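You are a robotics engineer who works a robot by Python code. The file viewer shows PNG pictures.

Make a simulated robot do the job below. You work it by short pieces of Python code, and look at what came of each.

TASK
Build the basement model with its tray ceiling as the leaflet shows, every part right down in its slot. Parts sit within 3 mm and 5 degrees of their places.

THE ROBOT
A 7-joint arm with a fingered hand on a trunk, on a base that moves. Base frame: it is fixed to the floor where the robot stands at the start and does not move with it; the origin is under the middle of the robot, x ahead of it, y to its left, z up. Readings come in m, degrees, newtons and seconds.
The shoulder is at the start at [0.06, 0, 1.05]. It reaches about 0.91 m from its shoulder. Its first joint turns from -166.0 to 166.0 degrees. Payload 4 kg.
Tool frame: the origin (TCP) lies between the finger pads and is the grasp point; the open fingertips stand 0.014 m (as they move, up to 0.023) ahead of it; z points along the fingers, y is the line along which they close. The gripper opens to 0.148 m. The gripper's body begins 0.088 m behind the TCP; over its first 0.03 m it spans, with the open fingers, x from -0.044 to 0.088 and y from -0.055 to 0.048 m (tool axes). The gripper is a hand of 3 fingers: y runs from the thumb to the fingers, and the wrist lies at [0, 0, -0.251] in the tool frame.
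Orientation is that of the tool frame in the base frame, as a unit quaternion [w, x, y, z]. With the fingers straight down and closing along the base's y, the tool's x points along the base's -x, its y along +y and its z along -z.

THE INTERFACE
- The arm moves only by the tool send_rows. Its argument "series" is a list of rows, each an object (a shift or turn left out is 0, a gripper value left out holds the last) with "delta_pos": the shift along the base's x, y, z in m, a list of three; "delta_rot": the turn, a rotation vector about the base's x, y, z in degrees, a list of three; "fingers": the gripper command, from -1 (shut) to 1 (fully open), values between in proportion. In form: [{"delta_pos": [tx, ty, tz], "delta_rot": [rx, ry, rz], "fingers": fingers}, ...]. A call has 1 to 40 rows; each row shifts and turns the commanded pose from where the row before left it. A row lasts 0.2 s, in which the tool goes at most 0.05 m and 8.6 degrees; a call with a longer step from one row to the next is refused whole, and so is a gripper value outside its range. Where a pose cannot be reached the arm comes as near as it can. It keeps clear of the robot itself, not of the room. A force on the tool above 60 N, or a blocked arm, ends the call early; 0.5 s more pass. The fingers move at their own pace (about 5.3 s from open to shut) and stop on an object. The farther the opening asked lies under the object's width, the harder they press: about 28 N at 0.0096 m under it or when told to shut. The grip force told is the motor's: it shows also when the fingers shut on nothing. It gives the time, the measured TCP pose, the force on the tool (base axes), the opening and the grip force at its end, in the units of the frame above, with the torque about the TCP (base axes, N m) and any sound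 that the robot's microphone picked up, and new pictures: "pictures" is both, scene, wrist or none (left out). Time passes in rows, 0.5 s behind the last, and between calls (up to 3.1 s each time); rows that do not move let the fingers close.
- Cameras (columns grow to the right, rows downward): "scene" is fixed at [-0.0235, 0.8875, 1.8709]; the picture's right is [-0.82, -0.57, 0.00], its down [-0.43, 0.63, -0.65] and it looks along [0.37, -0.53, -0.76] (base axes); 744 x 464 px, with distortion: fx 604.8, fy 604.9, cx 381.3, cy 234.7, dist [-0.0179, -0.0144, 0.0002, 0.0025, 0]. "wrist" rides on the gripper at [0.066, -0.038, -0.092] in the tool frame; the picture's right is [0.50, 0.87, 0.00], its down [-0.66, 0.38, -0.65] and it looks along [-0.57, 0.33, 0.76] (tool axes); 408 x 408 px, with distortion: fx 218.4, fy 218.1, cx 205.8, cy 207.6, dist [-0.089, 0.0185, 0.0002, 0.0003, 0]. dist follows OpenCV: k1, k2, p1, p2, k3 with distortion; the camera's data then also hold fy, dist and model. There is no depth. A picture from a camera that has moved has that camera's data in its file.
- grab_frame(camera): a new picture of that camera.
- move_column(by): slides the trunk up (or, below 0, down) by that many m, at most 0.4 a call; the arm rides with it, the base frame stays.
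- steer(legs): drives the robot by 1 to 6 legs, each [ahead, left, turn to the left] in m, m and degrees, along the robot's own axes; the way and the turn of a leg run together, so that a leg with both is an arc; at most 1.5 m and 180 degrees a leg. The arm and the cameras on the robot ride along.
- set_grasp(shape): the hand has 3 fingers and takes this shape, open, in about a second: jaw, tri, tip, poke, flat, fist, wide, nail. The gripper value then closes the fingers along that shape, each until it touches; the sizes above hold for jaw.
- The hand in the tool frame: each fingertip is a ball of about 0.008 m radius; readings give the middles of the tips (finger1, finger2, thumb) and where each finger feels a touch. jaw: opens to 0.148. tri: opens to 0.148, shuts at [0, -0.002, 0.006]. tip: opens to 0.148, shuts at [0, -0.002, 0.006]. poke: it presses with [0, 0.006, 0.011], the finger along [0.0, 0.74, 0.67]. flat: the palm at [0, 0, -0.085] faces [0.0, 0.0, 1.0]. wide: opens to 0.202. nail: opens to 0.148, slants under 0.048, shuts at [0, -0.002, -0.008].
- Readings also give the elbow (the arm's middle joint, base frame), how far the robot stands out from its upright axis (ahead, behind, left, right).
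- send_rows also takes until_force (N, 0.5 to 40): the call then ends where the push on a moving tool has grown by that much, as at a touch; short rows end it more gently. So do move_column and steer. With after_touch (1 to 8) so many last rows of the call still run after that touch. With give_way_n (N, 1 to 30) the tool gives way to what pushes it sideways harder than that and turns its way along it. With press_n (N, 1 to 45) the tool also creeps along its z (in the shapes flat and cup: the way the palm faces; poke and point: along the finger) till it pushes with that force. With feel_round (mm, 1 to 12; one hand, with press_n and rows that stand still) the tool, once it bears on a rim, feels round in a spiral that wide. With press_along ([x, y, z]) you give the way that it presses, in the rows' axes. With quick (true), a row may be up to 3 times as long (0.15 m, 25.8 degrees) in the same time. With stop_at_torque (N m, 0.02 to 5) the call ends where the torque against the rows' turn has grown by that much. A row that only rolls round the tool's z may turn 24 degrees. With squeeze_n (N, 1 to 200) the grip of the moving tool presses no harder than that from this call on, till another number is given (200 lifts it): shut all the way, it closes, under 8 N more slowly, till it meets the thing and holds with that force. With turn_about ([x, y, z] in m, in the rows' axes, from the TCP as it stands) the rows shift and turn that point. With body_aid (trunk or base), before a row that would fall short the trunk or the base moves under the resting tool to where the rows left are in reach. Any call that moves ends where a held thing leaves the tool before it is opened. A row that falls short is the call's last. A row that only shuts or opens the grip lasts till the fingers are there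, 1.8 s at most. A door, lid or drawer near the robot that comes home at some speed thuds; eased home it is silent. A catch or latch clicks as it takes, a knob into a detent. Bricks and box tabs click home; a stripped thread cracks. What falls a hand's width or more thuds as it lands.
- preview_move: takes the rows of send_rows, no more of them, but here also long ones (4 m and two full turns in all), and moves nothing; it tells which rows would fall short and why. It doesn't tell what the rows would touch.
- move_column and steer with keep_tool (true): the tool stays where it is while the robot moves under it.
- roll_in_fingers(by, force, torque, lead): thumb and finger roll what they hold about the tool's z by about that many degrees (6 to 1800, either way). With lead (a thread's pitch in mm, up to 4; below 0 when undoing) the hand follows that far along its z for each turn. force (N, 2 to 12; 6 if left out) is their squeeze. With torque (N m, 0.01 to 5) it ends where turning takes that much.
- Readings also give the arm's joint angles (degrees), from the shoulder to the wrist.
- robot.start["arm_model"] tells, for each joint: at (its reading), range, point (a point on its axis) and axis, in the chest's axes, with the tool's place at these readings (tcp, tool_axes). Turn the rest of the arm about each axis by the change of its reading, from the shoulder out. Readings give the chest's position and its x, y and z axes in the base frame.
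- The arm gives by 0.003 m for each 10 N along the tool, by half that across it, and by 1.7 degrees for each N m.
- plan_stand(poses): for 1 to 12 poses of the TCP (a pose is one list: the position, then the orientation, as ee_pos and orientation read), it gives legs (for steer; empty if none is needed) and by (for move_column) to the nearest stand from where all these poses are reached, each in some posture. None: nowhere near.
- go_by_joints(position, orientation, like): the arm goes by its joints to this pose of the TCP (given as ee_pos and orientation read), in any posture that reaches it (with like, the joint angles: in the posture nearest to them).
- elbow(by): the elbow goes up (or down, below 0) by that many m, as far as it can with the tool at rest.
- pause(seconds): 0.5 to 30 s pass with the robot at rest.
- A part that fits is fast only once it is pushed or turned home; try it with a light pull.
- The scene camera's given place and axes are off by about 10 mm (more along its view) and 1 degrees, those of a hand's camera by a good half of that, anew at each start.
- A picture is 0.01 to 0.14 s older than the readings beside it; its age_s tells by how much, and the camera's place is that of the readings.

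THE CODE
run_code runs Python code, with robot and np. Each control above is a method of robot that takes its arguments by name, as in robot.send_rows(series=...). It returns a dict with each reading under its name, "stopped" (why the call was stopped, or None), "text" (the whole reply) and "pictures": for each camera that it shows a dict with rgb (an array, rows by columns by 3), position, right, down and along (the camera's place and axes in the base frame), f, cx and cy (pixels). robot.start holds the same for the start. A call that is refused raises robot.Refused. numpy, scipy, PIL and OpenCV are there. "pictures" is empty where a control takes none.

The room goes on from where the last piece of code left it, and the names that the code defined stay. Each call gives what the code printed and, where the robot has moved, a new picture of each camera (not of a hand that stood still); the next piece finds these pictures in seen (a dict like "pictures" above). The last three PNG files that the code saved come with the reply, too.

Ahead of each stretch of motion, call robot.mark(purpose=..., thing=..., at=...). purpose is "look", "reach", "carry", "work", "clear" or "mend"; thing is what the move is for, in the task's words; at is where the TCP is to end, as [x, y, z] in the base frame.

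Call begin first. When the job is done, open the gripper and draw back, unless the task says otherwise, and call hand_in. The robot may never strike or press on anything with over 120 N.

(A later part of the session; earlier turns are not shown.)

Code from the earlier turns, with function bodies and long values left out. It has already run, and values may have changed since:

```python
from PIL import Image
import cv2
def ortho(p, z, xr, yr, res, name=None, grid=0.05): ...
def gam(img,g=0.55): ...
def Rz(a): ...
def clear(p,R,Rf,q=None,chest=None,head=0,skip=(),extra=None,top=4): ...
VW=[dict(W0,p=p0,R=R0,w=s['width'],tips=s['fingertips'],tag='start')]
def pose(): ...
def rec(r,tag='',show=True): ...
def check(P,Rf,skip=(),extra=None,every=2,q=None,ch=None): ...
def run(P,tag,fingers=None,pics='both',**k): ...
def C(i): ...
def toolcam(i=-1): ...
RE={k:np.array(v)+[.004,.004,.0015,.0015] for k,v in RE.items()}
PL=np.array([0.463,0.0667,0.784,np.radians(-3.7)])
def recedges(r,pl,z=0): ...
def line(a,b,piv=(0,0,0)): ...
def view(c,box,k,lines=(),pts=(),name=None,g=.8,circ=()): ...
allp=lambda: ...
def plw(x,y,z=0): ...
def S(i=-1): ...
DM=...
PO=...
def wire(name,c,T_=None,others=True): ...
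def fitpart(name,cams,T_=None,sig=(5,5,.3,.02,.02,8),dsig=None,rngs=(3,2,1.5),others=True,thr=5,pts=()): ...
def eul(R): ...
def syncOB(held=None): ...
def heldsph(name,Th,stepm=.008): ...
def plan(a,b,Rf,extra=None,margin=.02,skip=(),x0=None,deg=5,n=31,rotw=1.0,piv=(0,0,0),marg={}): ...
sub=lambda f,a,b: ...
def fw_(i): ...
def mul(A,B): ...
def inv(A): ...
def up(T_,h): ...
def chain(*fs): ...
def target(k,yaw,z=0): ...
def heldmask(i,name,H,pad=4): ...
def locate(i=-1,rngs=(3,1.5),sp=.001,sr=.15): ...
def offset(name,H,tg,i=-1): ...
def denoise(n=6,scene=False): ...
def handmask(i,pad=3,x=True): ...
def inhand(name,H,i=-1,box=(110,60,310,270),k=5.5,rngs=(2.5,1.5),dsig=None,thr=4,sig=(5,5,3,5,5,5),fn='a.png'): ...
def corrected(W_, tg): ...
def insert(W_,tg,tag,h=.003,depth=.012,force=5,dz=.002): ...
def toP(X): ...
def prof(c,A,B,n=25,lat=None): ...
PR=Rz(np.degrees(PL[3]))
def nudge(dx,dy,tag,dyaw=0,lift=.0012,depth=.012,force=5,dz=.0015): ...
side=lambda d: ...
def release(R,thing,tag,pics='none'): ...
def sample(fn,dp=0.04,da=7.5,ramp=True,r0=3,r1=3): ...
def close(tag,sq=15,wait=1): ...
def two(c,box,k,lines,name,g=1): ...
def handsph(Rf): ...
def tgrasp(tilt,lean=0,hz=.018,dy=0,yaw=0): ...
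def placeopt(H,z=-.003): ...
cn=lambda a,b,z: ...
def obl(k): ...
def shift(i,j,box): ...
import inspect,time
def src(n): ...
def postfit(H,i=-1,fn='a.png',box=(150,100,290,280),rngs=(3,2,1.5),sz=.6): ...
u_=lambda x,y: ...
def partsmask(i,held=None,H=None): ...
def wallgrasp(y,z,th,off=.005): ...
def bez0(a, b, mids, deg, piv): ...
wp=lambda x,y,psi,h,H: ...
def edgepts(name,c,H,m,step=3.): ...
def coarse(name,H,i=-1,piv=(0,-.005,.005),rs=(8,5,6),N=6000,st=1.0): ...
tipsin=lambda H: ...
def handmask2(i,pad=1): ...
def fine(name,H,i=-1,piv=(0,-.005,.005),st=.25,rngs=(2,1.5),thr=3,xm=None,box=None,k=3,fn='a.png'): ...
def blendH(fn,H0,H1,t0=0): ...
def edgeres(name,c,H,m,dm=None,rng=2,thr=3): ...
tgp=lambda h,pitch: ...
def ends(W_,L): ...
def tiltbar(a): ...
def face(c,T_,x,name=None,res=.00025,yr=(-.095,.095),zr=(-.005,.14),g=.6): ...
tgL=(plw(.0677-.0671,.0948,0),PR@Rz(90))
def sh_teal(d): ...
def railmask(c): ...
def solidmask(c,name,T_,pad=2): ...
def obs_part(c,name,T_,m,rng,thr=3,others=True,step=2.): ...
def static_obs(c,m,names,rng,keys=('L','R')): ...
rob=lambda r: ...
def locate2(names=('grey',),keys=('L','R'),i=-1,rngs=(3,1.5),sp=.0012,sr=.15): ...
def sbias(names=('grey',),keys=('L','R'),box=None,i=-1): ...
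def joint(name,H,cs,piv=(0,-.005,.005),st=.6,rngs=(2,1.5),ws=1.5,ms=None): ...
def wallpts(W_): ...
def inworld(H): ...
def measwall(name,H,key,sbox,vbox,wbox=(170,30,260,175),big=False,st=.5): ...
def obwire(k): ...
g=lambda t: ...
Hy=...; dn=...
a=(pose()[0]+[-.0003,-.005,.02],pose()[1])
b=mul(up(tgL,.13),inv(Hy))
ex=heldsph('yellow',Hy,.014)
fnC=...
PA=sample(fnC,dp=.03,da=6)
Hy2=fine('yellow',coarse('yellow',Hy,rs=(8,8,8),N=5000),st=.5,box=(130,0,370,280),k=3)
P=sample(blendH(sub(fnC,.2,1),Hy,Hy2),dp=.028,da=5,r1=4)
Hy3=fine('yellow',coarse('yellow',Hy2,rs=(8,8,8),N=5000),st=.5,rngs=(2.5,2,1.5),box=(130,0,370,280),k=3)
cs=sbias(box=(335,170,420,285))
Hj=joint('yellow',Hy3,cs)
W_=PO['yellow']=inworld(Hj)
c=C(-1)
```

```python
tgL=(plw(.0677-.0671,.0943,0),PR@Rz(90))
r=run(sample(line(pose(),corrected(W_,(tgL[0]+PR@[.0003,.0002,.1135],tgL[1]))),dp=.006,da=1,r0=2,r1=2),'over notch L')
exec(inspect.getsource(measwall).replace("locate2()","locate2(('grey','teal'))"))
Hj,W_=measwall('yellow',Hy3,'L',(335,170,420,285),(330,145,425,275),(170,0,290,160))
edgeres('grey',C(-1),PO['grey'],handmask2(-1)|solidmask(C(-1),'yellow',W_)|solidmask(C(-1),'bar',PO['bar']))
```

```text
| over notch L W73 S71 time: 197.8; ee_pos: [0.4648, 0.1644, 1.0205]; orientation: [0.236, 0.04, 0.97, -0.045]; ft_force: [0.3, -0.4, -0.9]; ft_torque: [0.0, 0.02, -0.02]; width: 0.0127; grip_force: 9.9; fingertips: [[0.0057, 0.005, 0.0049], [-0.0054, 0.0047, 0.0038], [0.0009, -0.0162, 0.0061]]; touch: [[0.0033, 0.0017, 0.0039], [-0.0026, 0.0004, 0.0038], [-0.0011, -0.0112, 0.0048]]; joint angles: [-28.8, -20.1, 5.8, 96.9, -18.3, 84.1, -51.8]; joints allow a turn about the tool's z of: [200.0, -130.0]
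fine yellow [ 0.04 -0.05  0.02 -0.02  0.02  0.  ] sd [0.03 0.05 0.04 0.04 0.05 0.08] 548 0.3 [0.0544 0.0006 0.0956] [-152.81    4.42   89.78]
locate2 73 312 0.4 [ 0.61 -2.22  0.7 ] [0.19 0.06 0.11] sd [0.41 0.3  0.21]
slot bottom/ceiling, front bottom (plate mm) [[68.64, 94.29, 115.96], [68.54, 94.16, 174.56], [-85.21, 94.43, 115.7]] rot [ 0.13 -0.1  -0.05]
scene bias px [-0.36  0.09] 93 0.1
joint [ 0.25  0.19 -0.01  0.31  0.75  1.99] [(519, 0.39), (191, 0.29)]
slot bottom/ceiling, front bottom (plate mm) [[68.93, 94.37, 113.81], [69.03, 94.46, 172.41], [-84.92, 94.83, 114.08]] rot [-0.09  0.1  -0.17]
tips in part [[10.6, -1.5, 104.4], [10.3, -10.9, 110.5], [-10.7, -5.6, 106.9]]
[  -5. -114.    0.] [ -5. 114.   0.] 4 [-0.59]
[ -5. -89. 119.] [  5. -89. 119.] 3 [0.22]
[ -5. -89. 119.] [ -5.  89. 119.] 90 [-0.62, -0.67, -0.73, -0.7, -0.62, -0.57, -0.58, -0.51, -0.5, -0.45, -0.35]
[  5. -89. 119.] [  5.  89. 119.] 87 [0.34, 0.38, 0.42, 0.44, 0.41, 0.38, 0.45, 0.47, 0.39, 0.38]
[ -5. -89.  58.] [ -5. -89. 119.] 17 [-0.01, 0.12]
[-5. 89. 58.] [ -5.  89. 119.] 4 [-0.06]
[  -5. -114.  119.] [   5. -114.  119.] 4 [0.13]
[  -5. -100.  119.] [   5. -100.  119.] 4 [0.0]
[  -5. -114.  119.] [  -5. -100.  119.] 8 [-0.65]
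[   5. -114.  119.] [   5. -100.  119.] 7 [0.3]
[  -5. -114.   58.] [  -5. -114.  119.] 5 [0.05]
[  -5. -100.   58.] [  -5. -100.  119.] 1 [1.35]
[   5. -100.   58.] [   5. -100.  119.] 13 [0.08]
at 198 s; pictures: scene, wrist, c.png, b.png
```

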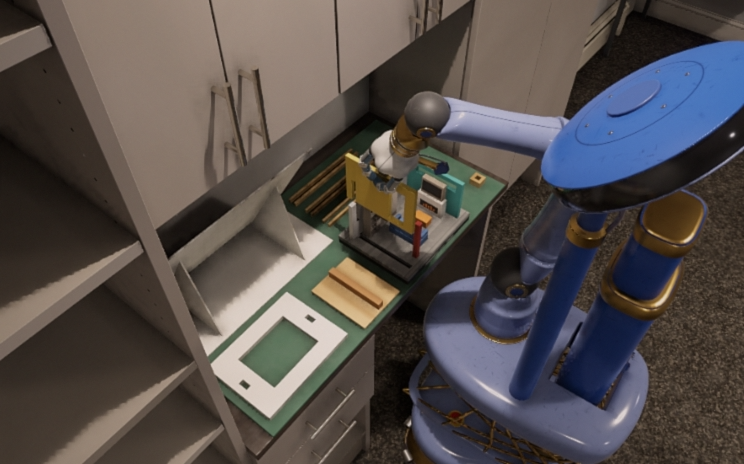

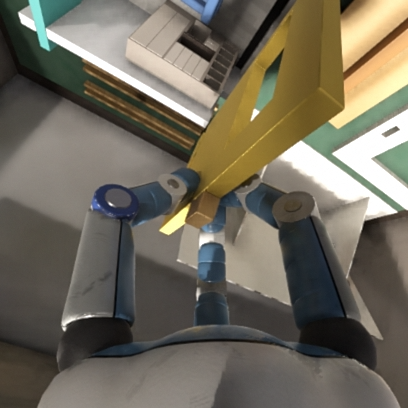

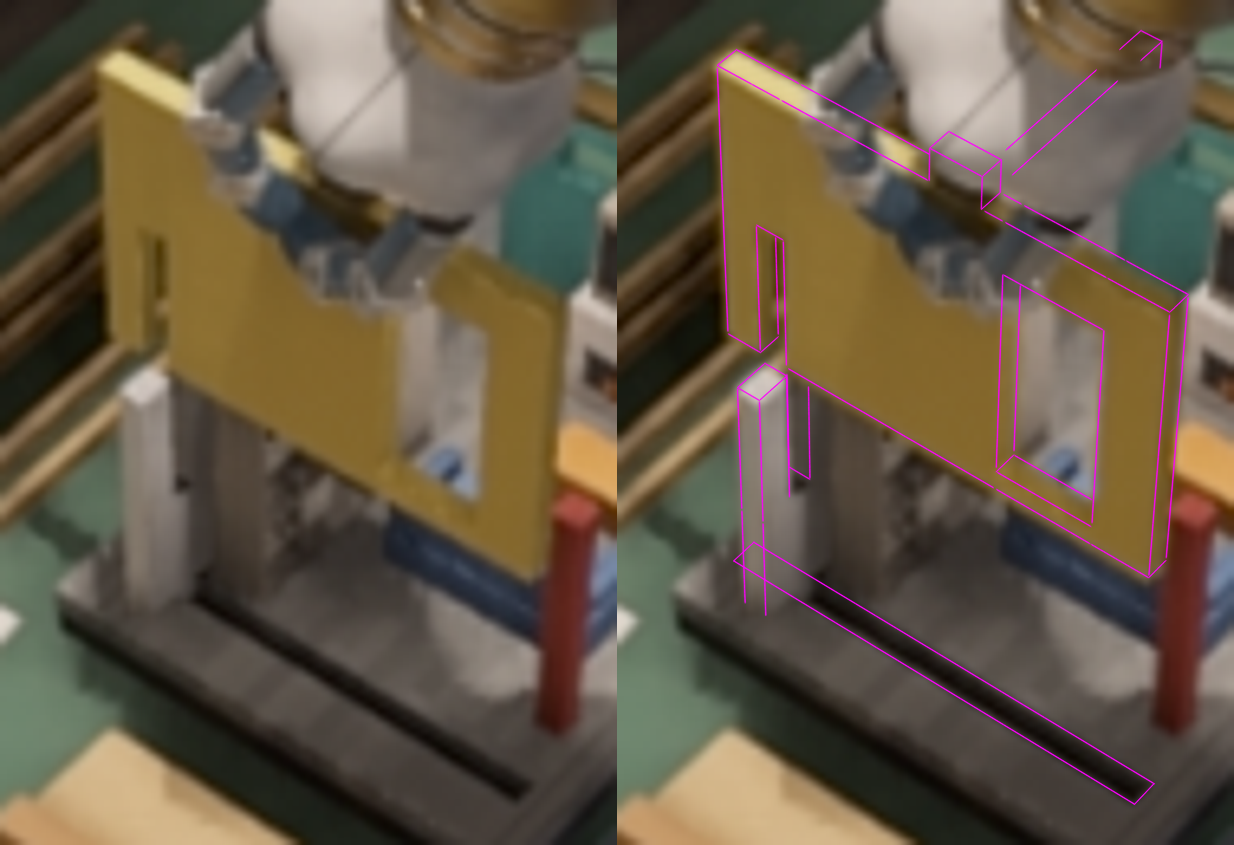

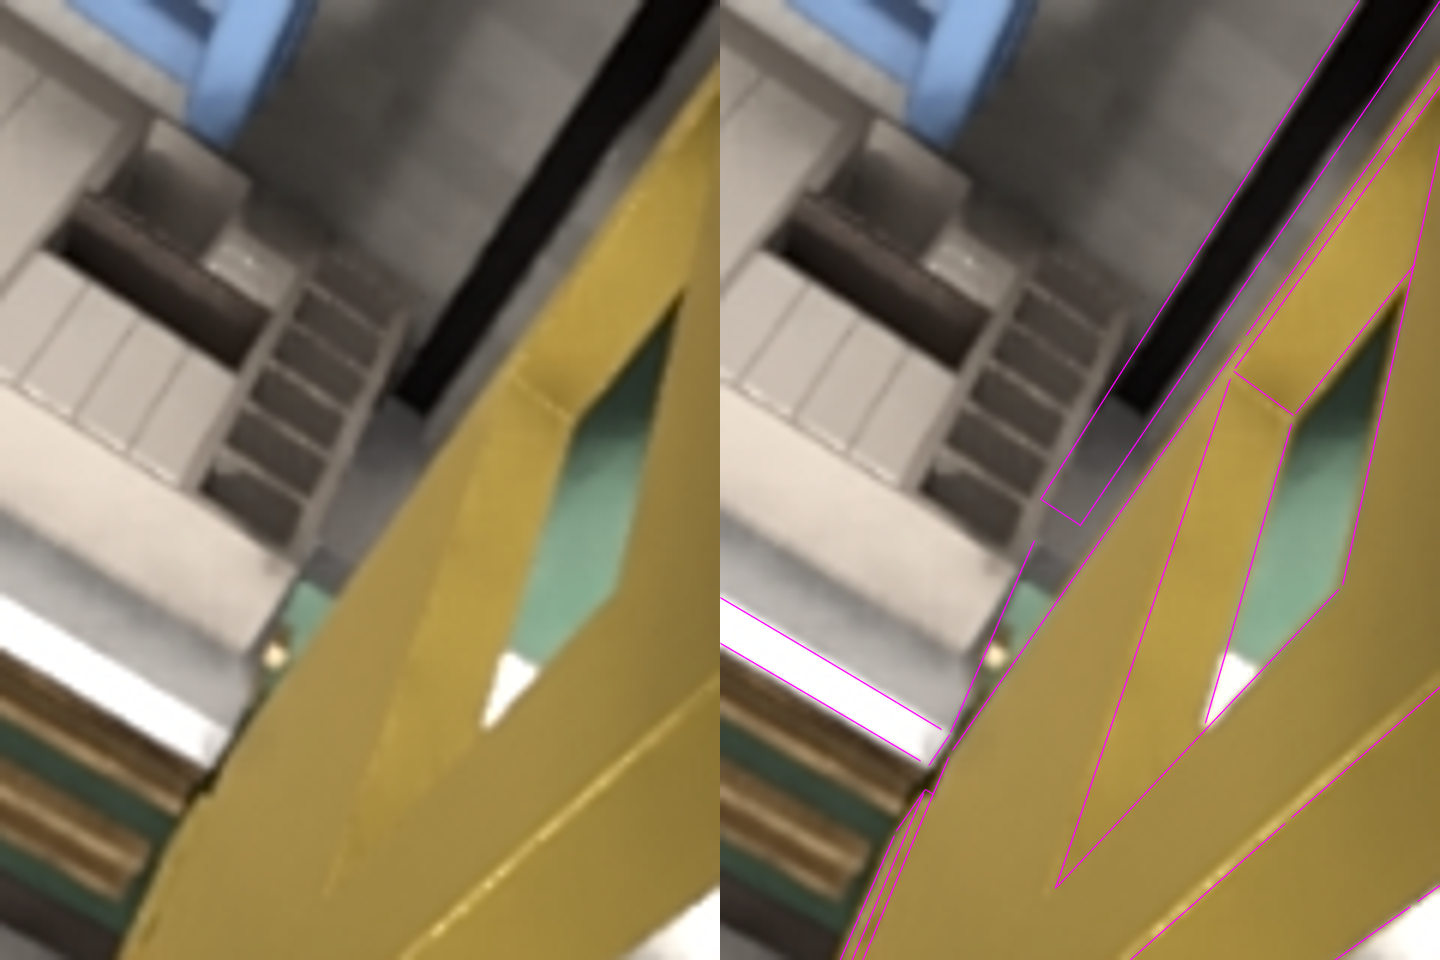

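```python
rows=[{'delta_pos':(PR@[-.0006,0,-.001]).tolist()}]+[{'delta_pos':[0,0,-z]} for z in[.0015,.002,.002,.003]+[.005]*9+[.003]]
print(sum(r_['delta_pos'][2] for r_ in rows))
r=rec(robot.send_rows(series=rows,pictures='both',until_force=4),'into notch L')
Hj,W_=measwall('yellow',Hy3,'L',(335,170,420,285),(330,155,425,285),(170,40,280,180))
```

```text
-0.0575
| into notch L W74 S72 time: 201.1; ee_pos: [0.4635, 0.1635, 0.9647]; orientation: [0.236, 0.04, 0.97, -0.045]; ft_force: [-0.4, 0.3, -0.6]; ft_torque: [0.0, 0.04, 0.02]; width: 0.0127; grip_force: 10.0; fingertips: [[0.0057, 0.005, 0.0049], [-0.0054, 0.0047, 0.0038], [0.0009, -0.0162, 0.0061]]; touch: [[0.0038, 0.0022, 0.0037], [-0.0033, 0.0011, 0.0038], [-0.0004, -0.0103, 0.0053]]; joint angles: [-28.6, -22.6, 6.1, 109.1, -18.5, 74.9, -48.6]; joints allow a turn about the tool's z of: [80.0, -140.0]
fine yellow [ 0.    0.19  0.12 -0.15 -0.06  0.21] sd [0.03 0.04 0.04 0.03 0.05 0.09] 540 0.37 [0.0547 0.0006 0.0955] [-152.57    4.45   89.9 ]
locate2 74 297 0.16 [ 1.07 -1.41 -0.39] [0.02 0.05 0.  ] sd [0.35 0.22 0.26]
slot bottom/ceiling, front bottom (plate mm) [[67.61, 94.47, 58.05], [67.73, 94.52, 116.65], [-86.24, 95.1, 58.35]] rot [-0.05  0.11 -0.24]
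scene bias px [-0.17  0.18] 81 0.11
joint [ 0.09 -0.11  0.07 -0.03  0.44  0.97] [(509, 0.33), (168, 0.3)]
slot bottom/ceiling, front bottom (plate mm) [[68.31, 94.62, 57.3], [68.3, 94.73, 115.9], [-85.54, 95.53, 57.29]] rot [-0.11 -0.01 -0.34]
tips in part [[10.9, -1.5, 103.4], [10.7, -10.8, 109.5], [-10.3, -5.5, 105.9]]
at 201 s; pictures: scene, wrist, c.png, b.png
```

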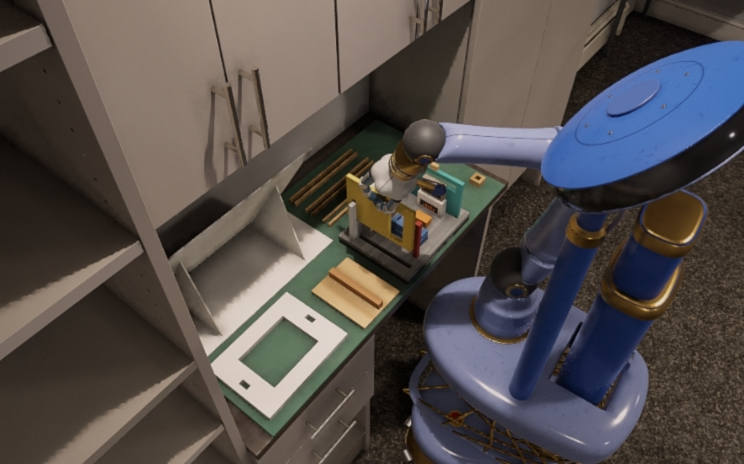

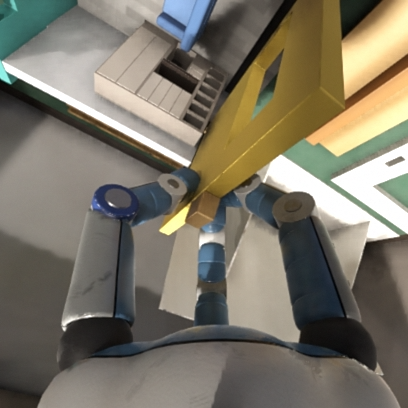

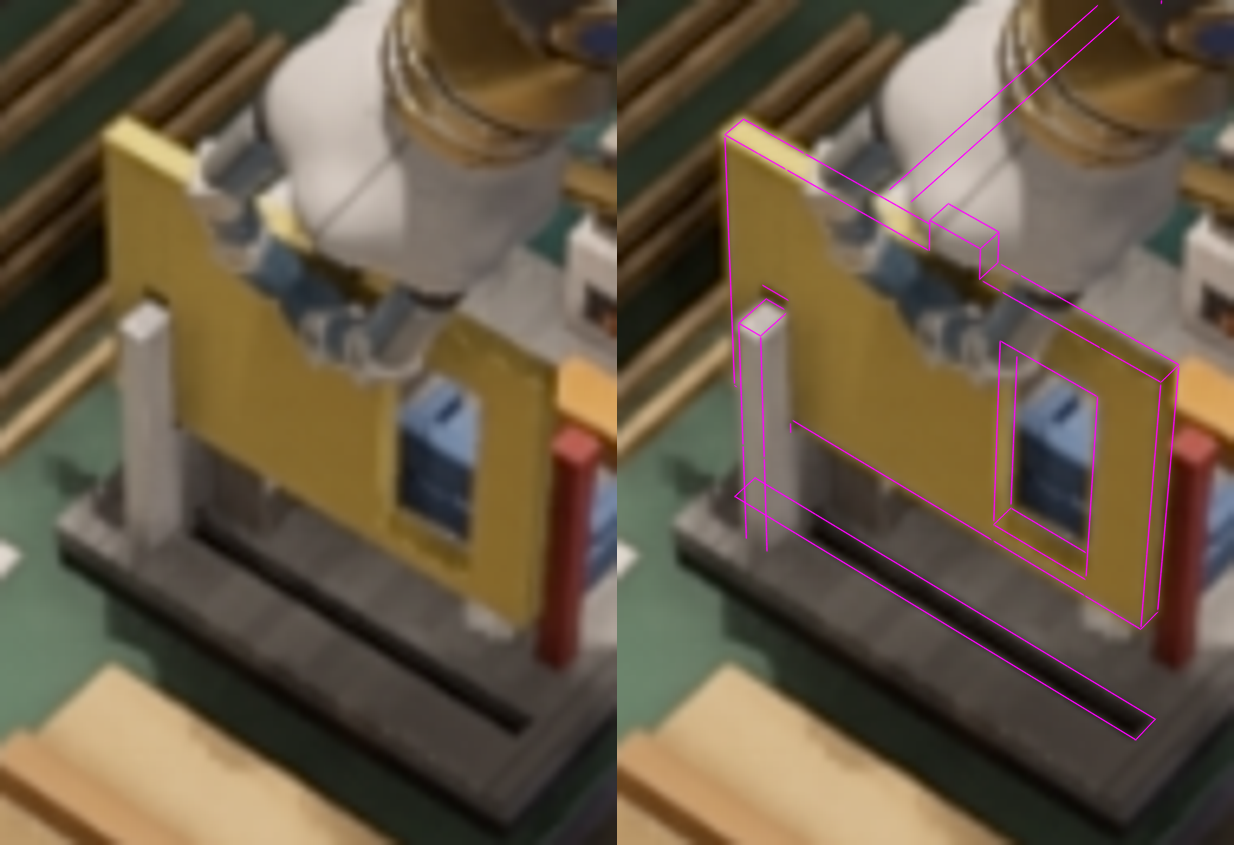

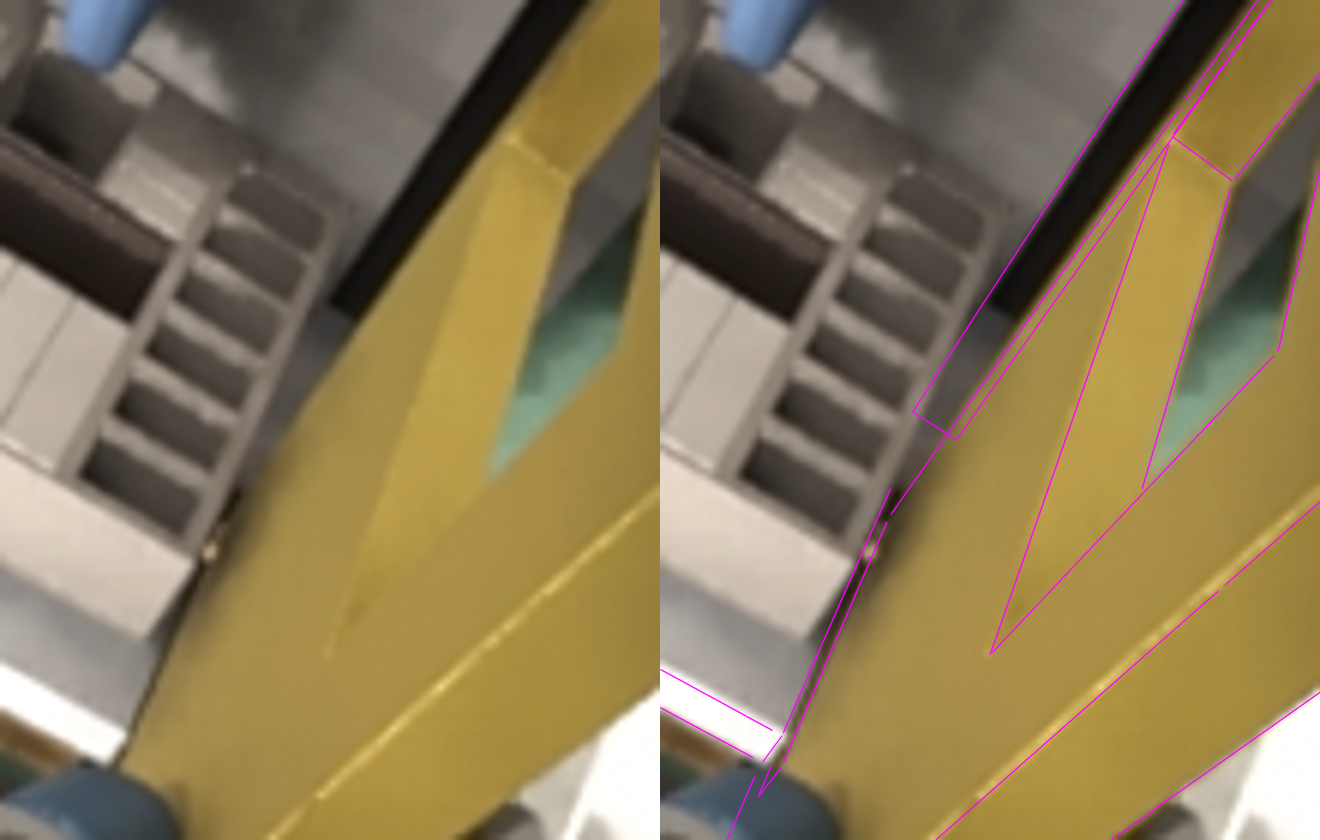

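```python
rows=[{'delta_pos':(PR@[0,-.0002,-.002]).tolist(),'delta_rot':[0,0,.15]}]+[{'delta_pos':[0,0,-z]} for z in[.0015]*6+[.003]+[.005]*6+[.004,.003]]
print(sum(r_['delta_pos'][2] for r_ in rows))
r=rec(robot.send_rows(series=rows,pictures='both',until_force=4),'through lap L')
Hj,W_=measwall('yellow',Hy3,'L',(335,170,420,285),(330,165,425,290),(170,30,280,180))
```

```text
-0.051000000000000004
| through lap L W75 S73 time: 204.7; ee_pos: [0.4637, 0.1629, 0.9122]; orientation: [0.236, 0.04, 0.97, -0.045]; ft_force: [-0.9, -0.1, -0.9]; ft_torque: [-0.02, 0.01, -0.01]; width: 0.0127; grip_force: 10.2; fingertips: [[0.0057, 0.005, 0.0049], [-0.0054, 0.0047, 0.0038], [0.0009, -0.0162, 0.0061]]; touch: [[0.002, 0.0026, 0.0033], [-0.0032, 0.0012, 0.0039], [0.0003, -0.0111, 0.0054]]; joint angles: [-28.3, -23.6, 6.6, 118.7, -19.2, 66.7, -45.6]; joints allow a turn about the tool's z of: [50.0, -140.0]
fine yellow [-0.25  0.1  -0.03  0.05  0.05 -0.04] sd [0.03 0.04 0.04 0.03 0.05 0.08] 550 0.5 [0.0547 0.001  0.0954] [-152.66    4.7    89.74]
locate2 75 186 0.17 [-0.21 -1.34  1.01] [-0.    0.06  0.06] sd [0.36 0.2  0.25]
slot bottom/ceiling, front bottom (plate mm) [[66.62, 95.15, 8.02], [66.62, 95.08, 66.62], [-87.23, 94.83, 8.02]] rot [0.07 0.   0.12]
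scene bias px [-0.01  0.13] 53 0.13
joint [ 0.01 -0.26  0.24 -0.15  0.22  0.78] [(519, 0.49), (170, 0.33)]
slot bottom/ceiling, front bottom (plate mm) [[67.63, 95.28, 7.67], [67.34, 95.11, 66.27], [-86.22, 95.49, 6.93]] rot [ 0.17 -0.28 -0.08]
tips in part [[11.0, -1.8, 103.0], [10.8, -11.1, 109.0], [-10.2, -5.8, 105.7]]
at 205 s; pictures: scene, wrist, c.png, b.png
```

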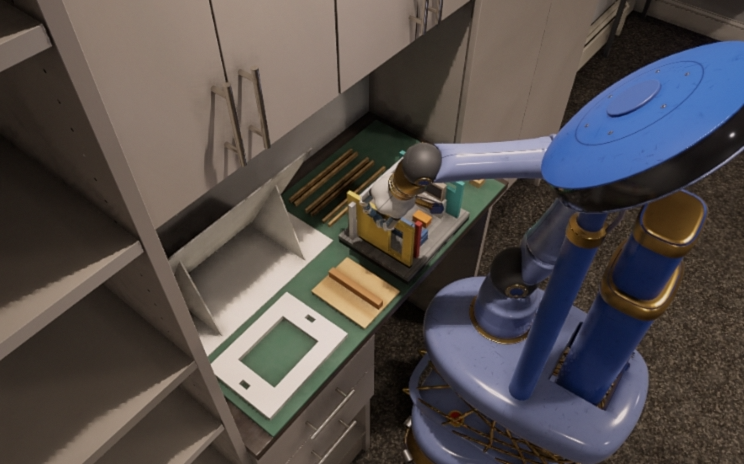

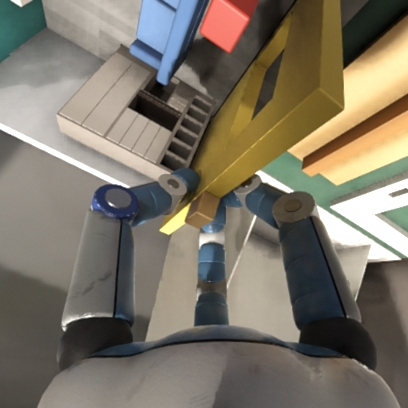

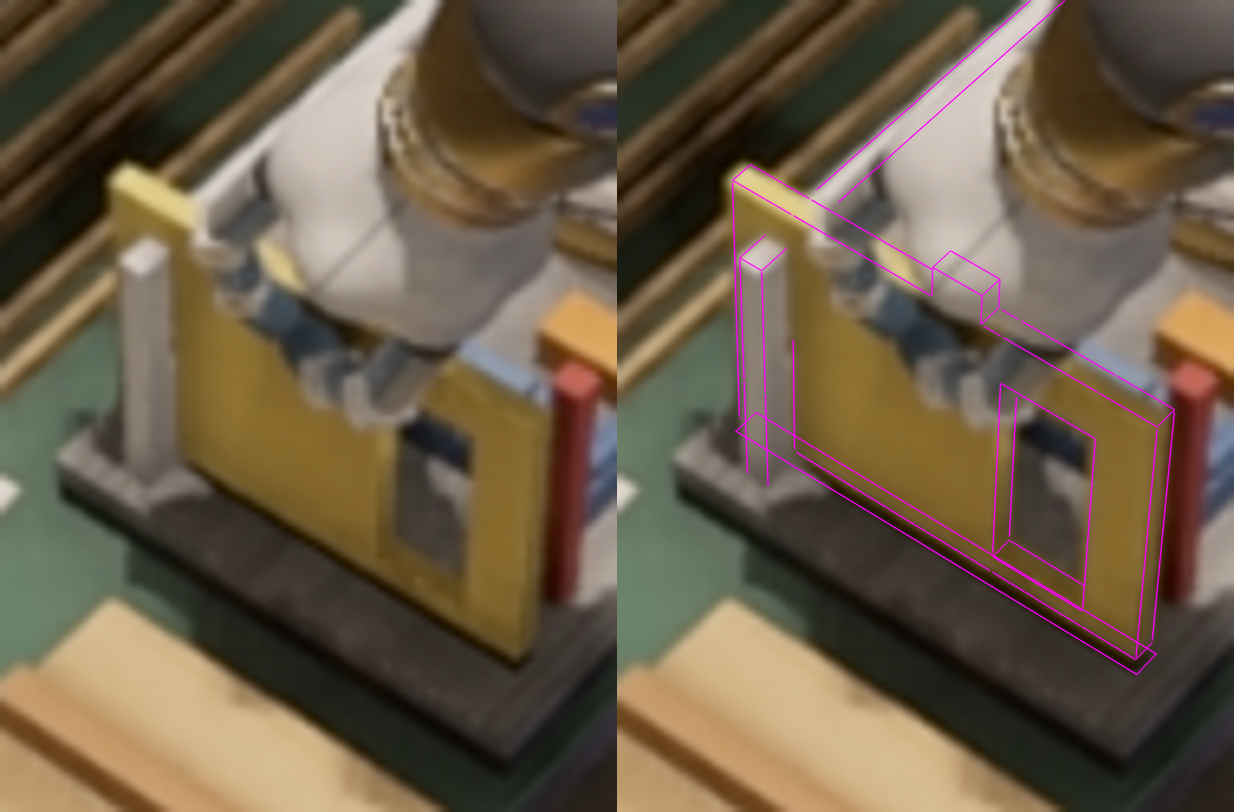

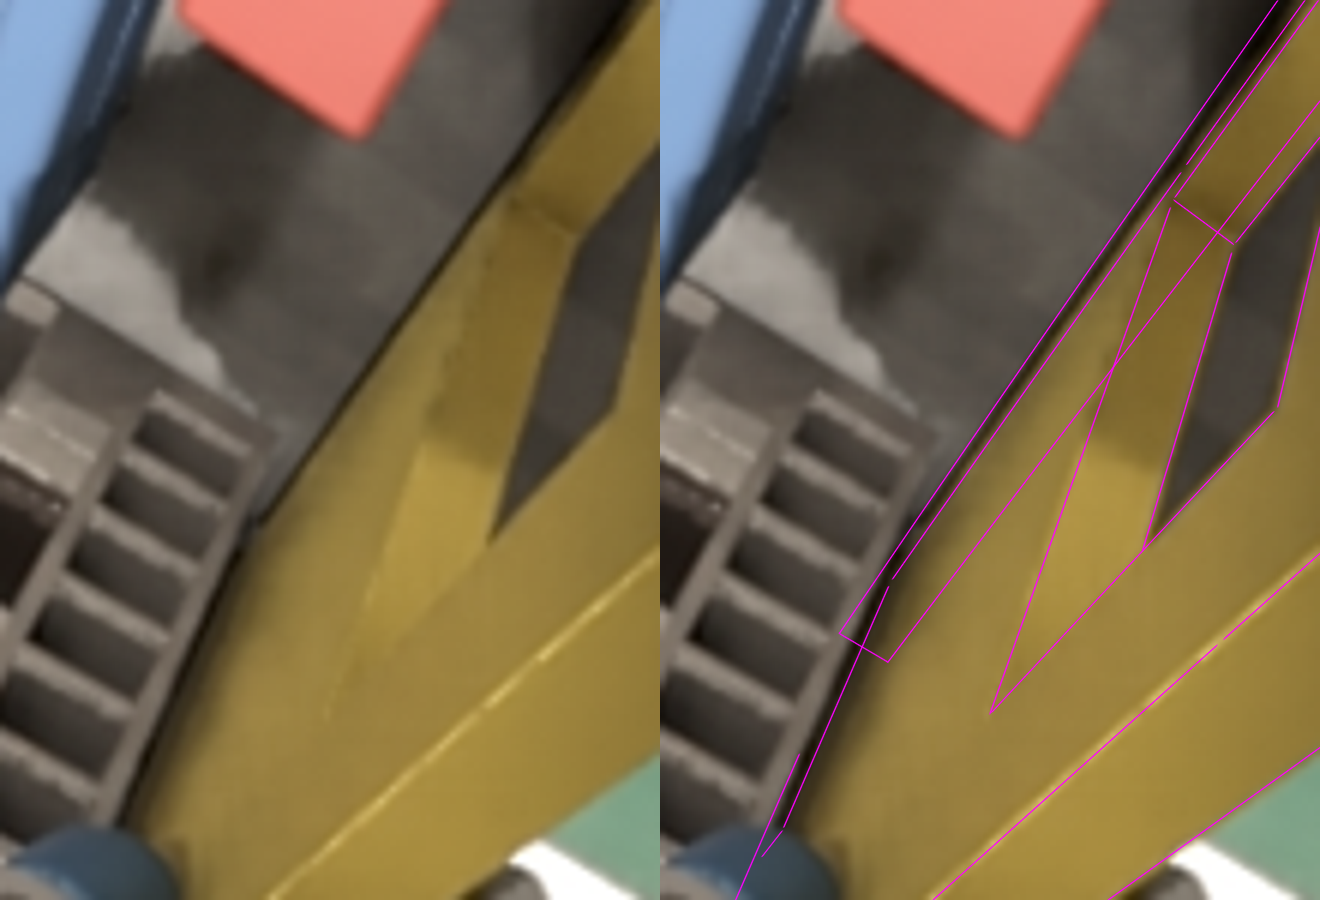

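```python
syncOB('yellow');print(clear(*up(pose(),-.018),.026))
rows=[{'delta_pos':(PR@[.0006,-.0002,-.002]).tolist()},{'delta_pos':[0,0,-.002]}]+[{'delta_pos':[0,0,-.0015]}]*10
r=rec(robot.send_rows(series=rows,pictures='both',until_force=4),'into slot L')
Hj,W_=measwall('yellow',Hy3,'L',(335,170,420,285),(330,165,425,290),(170,30,280,180))
```

```text
[(0.022, 'tip', 'bar#0'), (0.0252, 'tip', 'grey#3'), (0.0256, 'fing', 'grey#3'), (0.0356, 'tip', 'grey#1')]
| into slot L W76 S74 time: 207.6; ee_pos: [0.4645, 0.1623, 0.8979]; orientation: [0.235, 0.04, 0.97, -0.045]; ft_force: [-0.5, -0.2, -0.7]; ft_torque: [0.01, 0.01, 0.03]; width: 0.0127; grip_force: 9.8; fingertips: [[0.0057, 0.005, 0.0049], [-0.0054, 0.0047, 0.0038], [0.0009, -0.0162, 0.0061]]; touch: [-, [-0.0027, 0.0014, 0.0037], [0.0004, -0.0119, 0.005]]; joint angles: [-28.2, -23.5, 6.8, 121.4, -19.5, 64.1, -44.6]; joints allow a turn about the tool's z of: [50.0, -170.0]; stopped in row 12: the force on the tool changed by as much as was asked; the commanded pose now lies on the row's line, as far along as the tool got
fine yellow [-0.55 -0.14  0.04  0.02 -0.02 -0.16] sd [0.03 0.05 0.04 0.04 0.05 0.08] 561 0.71 [0.0543 0.0015 0.0954] [-152.9     5.     89.78]
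locate2 76 125 0.2 [ 0.56 -1.51 -0.07] [ 0.01  0.05 -0.04] sd [0.44 0.27 0.23]
slot bottom/ceiling, front bottom (plate mm) [[68.01, 95.06, -7.88], [67.83, 94.63, 50.72], [-85.84, 94.8, -8.34]] rot [ 0.42 -0.17  0.1 ]
scene bias px [-0.2  0.4] 68 0.11
joint [-0.04 -0.02  0.12  0.02 -0.06  0.24] [(399, 0.3), (112, 0.31)]
slot bottom/ceiling, front bottom (plate mm) [[68.16, 95.04, -8.07], [67.95, 94.52, 50.53], [-85.69, 95.03, -8.61]] rot [ 0.51 -0.2   0.  ]
tips in part [[11.3, -2.2, 102.4], [11.1, -11.6, 108.4], [-10.0, -6.2, 105.2]]
at 208 s; pictures: scene, wrist, c.png, b.png
```

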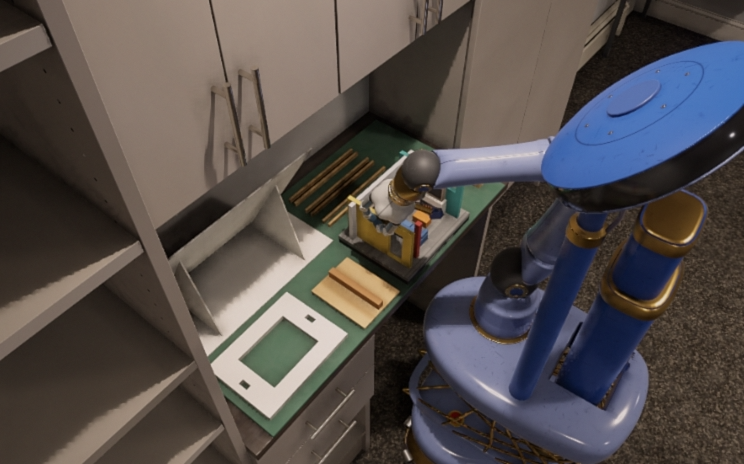

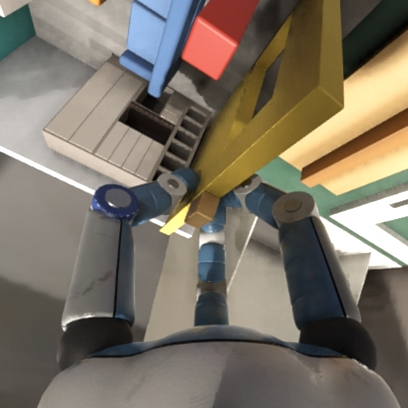

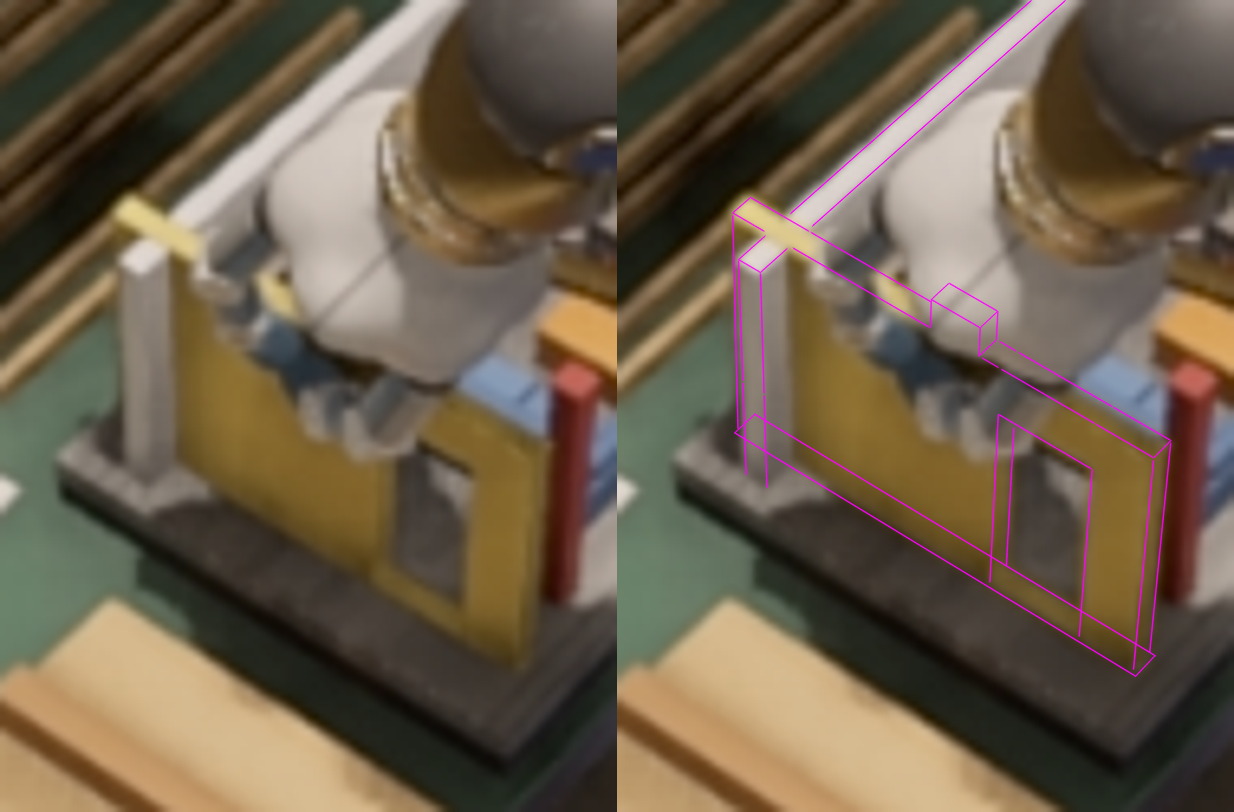

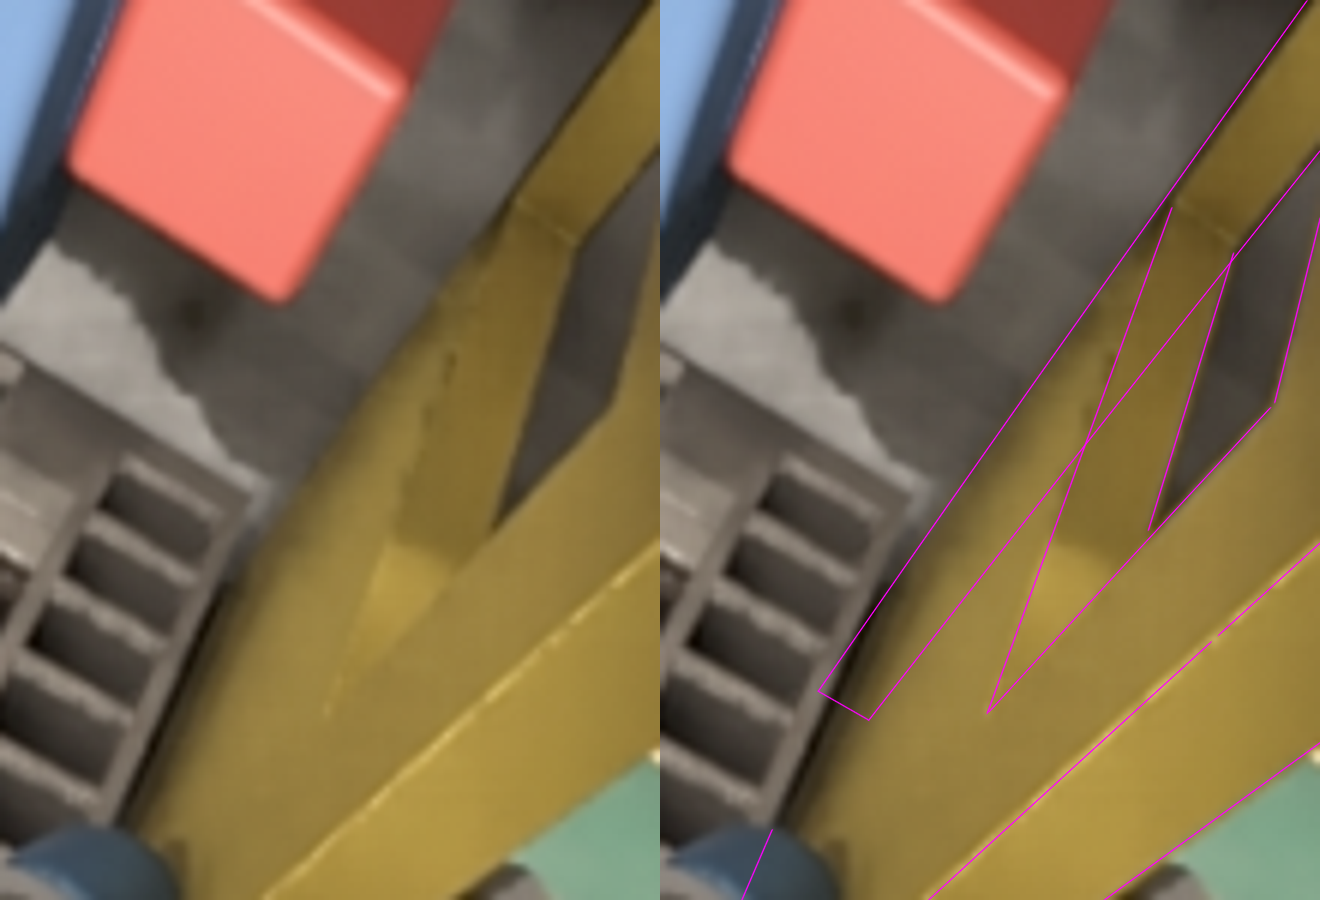

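```python
print([(i,v['tag']) for i,v in enumerate(VW)])
ims=[]
for i in(1,2,3,4,6,36,37,38): 
    im=cv2.resize(gam(VW[i]['rgb'],1.1),(408,408));cv2.putText(im,str(i),(5,400),0,.7,(255,0,0));ims.append(im)
Image.fromarray(np.vstack([np.hstack(ims[:4]),np.hstack(ims[4:])])).save('a.png')
view(S(67),(195,240,425,430),6,name='b.png',g=1.1)
ortho(S(67),.785,(.35,.62),(.17,.64),.0004,'c.png')
```

```text
[(0, 'start'), (1, 'turn1'), (2, 'col'), (3, 'steer'), (4, 'La'), (5, 'Lb'), (6, 'way1'), (7, 'V'), (8, 'gfire'), (9, 'lfire'), (10, 'hfire'), (11, 'ifire'), (12, 'ifire2'), (13, 'atbar'), (14, 'gbar'), (15, 'lbar'), (16, 'hbar'), (17, 'hbar2'), (18, 'ibar'), (19, 'Vt'), (20, 'att'), (21, 'gtable'), (22, 'ltable'), (23, 'sett'), (24, 'open'), (25, 'att2'), (26, 'gtable2'), (27, 'ltable'), (28, 'htable'), (29, 'itable'), (30, 'rtable'), (31, 'up'), (32, 'Vs'), (33, 'ats'), (34, 'gsofa'), (35, 'lsofa'), (36, 'hsofa'), (37, 'isofa'), (38, 'isofa2'), (39, 'Vp'), (40, 'down post'), (41, 'grip post'), (42, 'carry post'), (43, 'lower post'), (44, 'insert post'), (45, 'nudge post'), (46, 'release post'), (47, 'to grey'), (48, 'astride grey'), (49, 'grip grey'), (50, 'lift grey'), (51, 'carry grey 1'), (52, 'carry grey 2'), (53, 'over slot'), (54, 'insert grey'), (55, 'ease grey'), (56, 'release grey'), (57, 'right bar'), (58, 'to teal'), (59, 'astride teal'), (60, 'grip teal'), (61, 'lift teal'), (62, 'carry teal'), (63, 'over notch'), (64, 'into notch'), (65, 'through lap'), (66, 'into slot R'), (67, 'release teal'), (68, 'to yellow'), (69, 'astride yellow'), (70, 'grip yellow'), (71, 'lift yellow'), (72, 'carry yellow'), (73, 'over notch L'), (74, 'into notch L'), (75, 'through lap L'), (76, 'into slot L')]
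at 208 s; pictures: a.png, b.png, c.png
```

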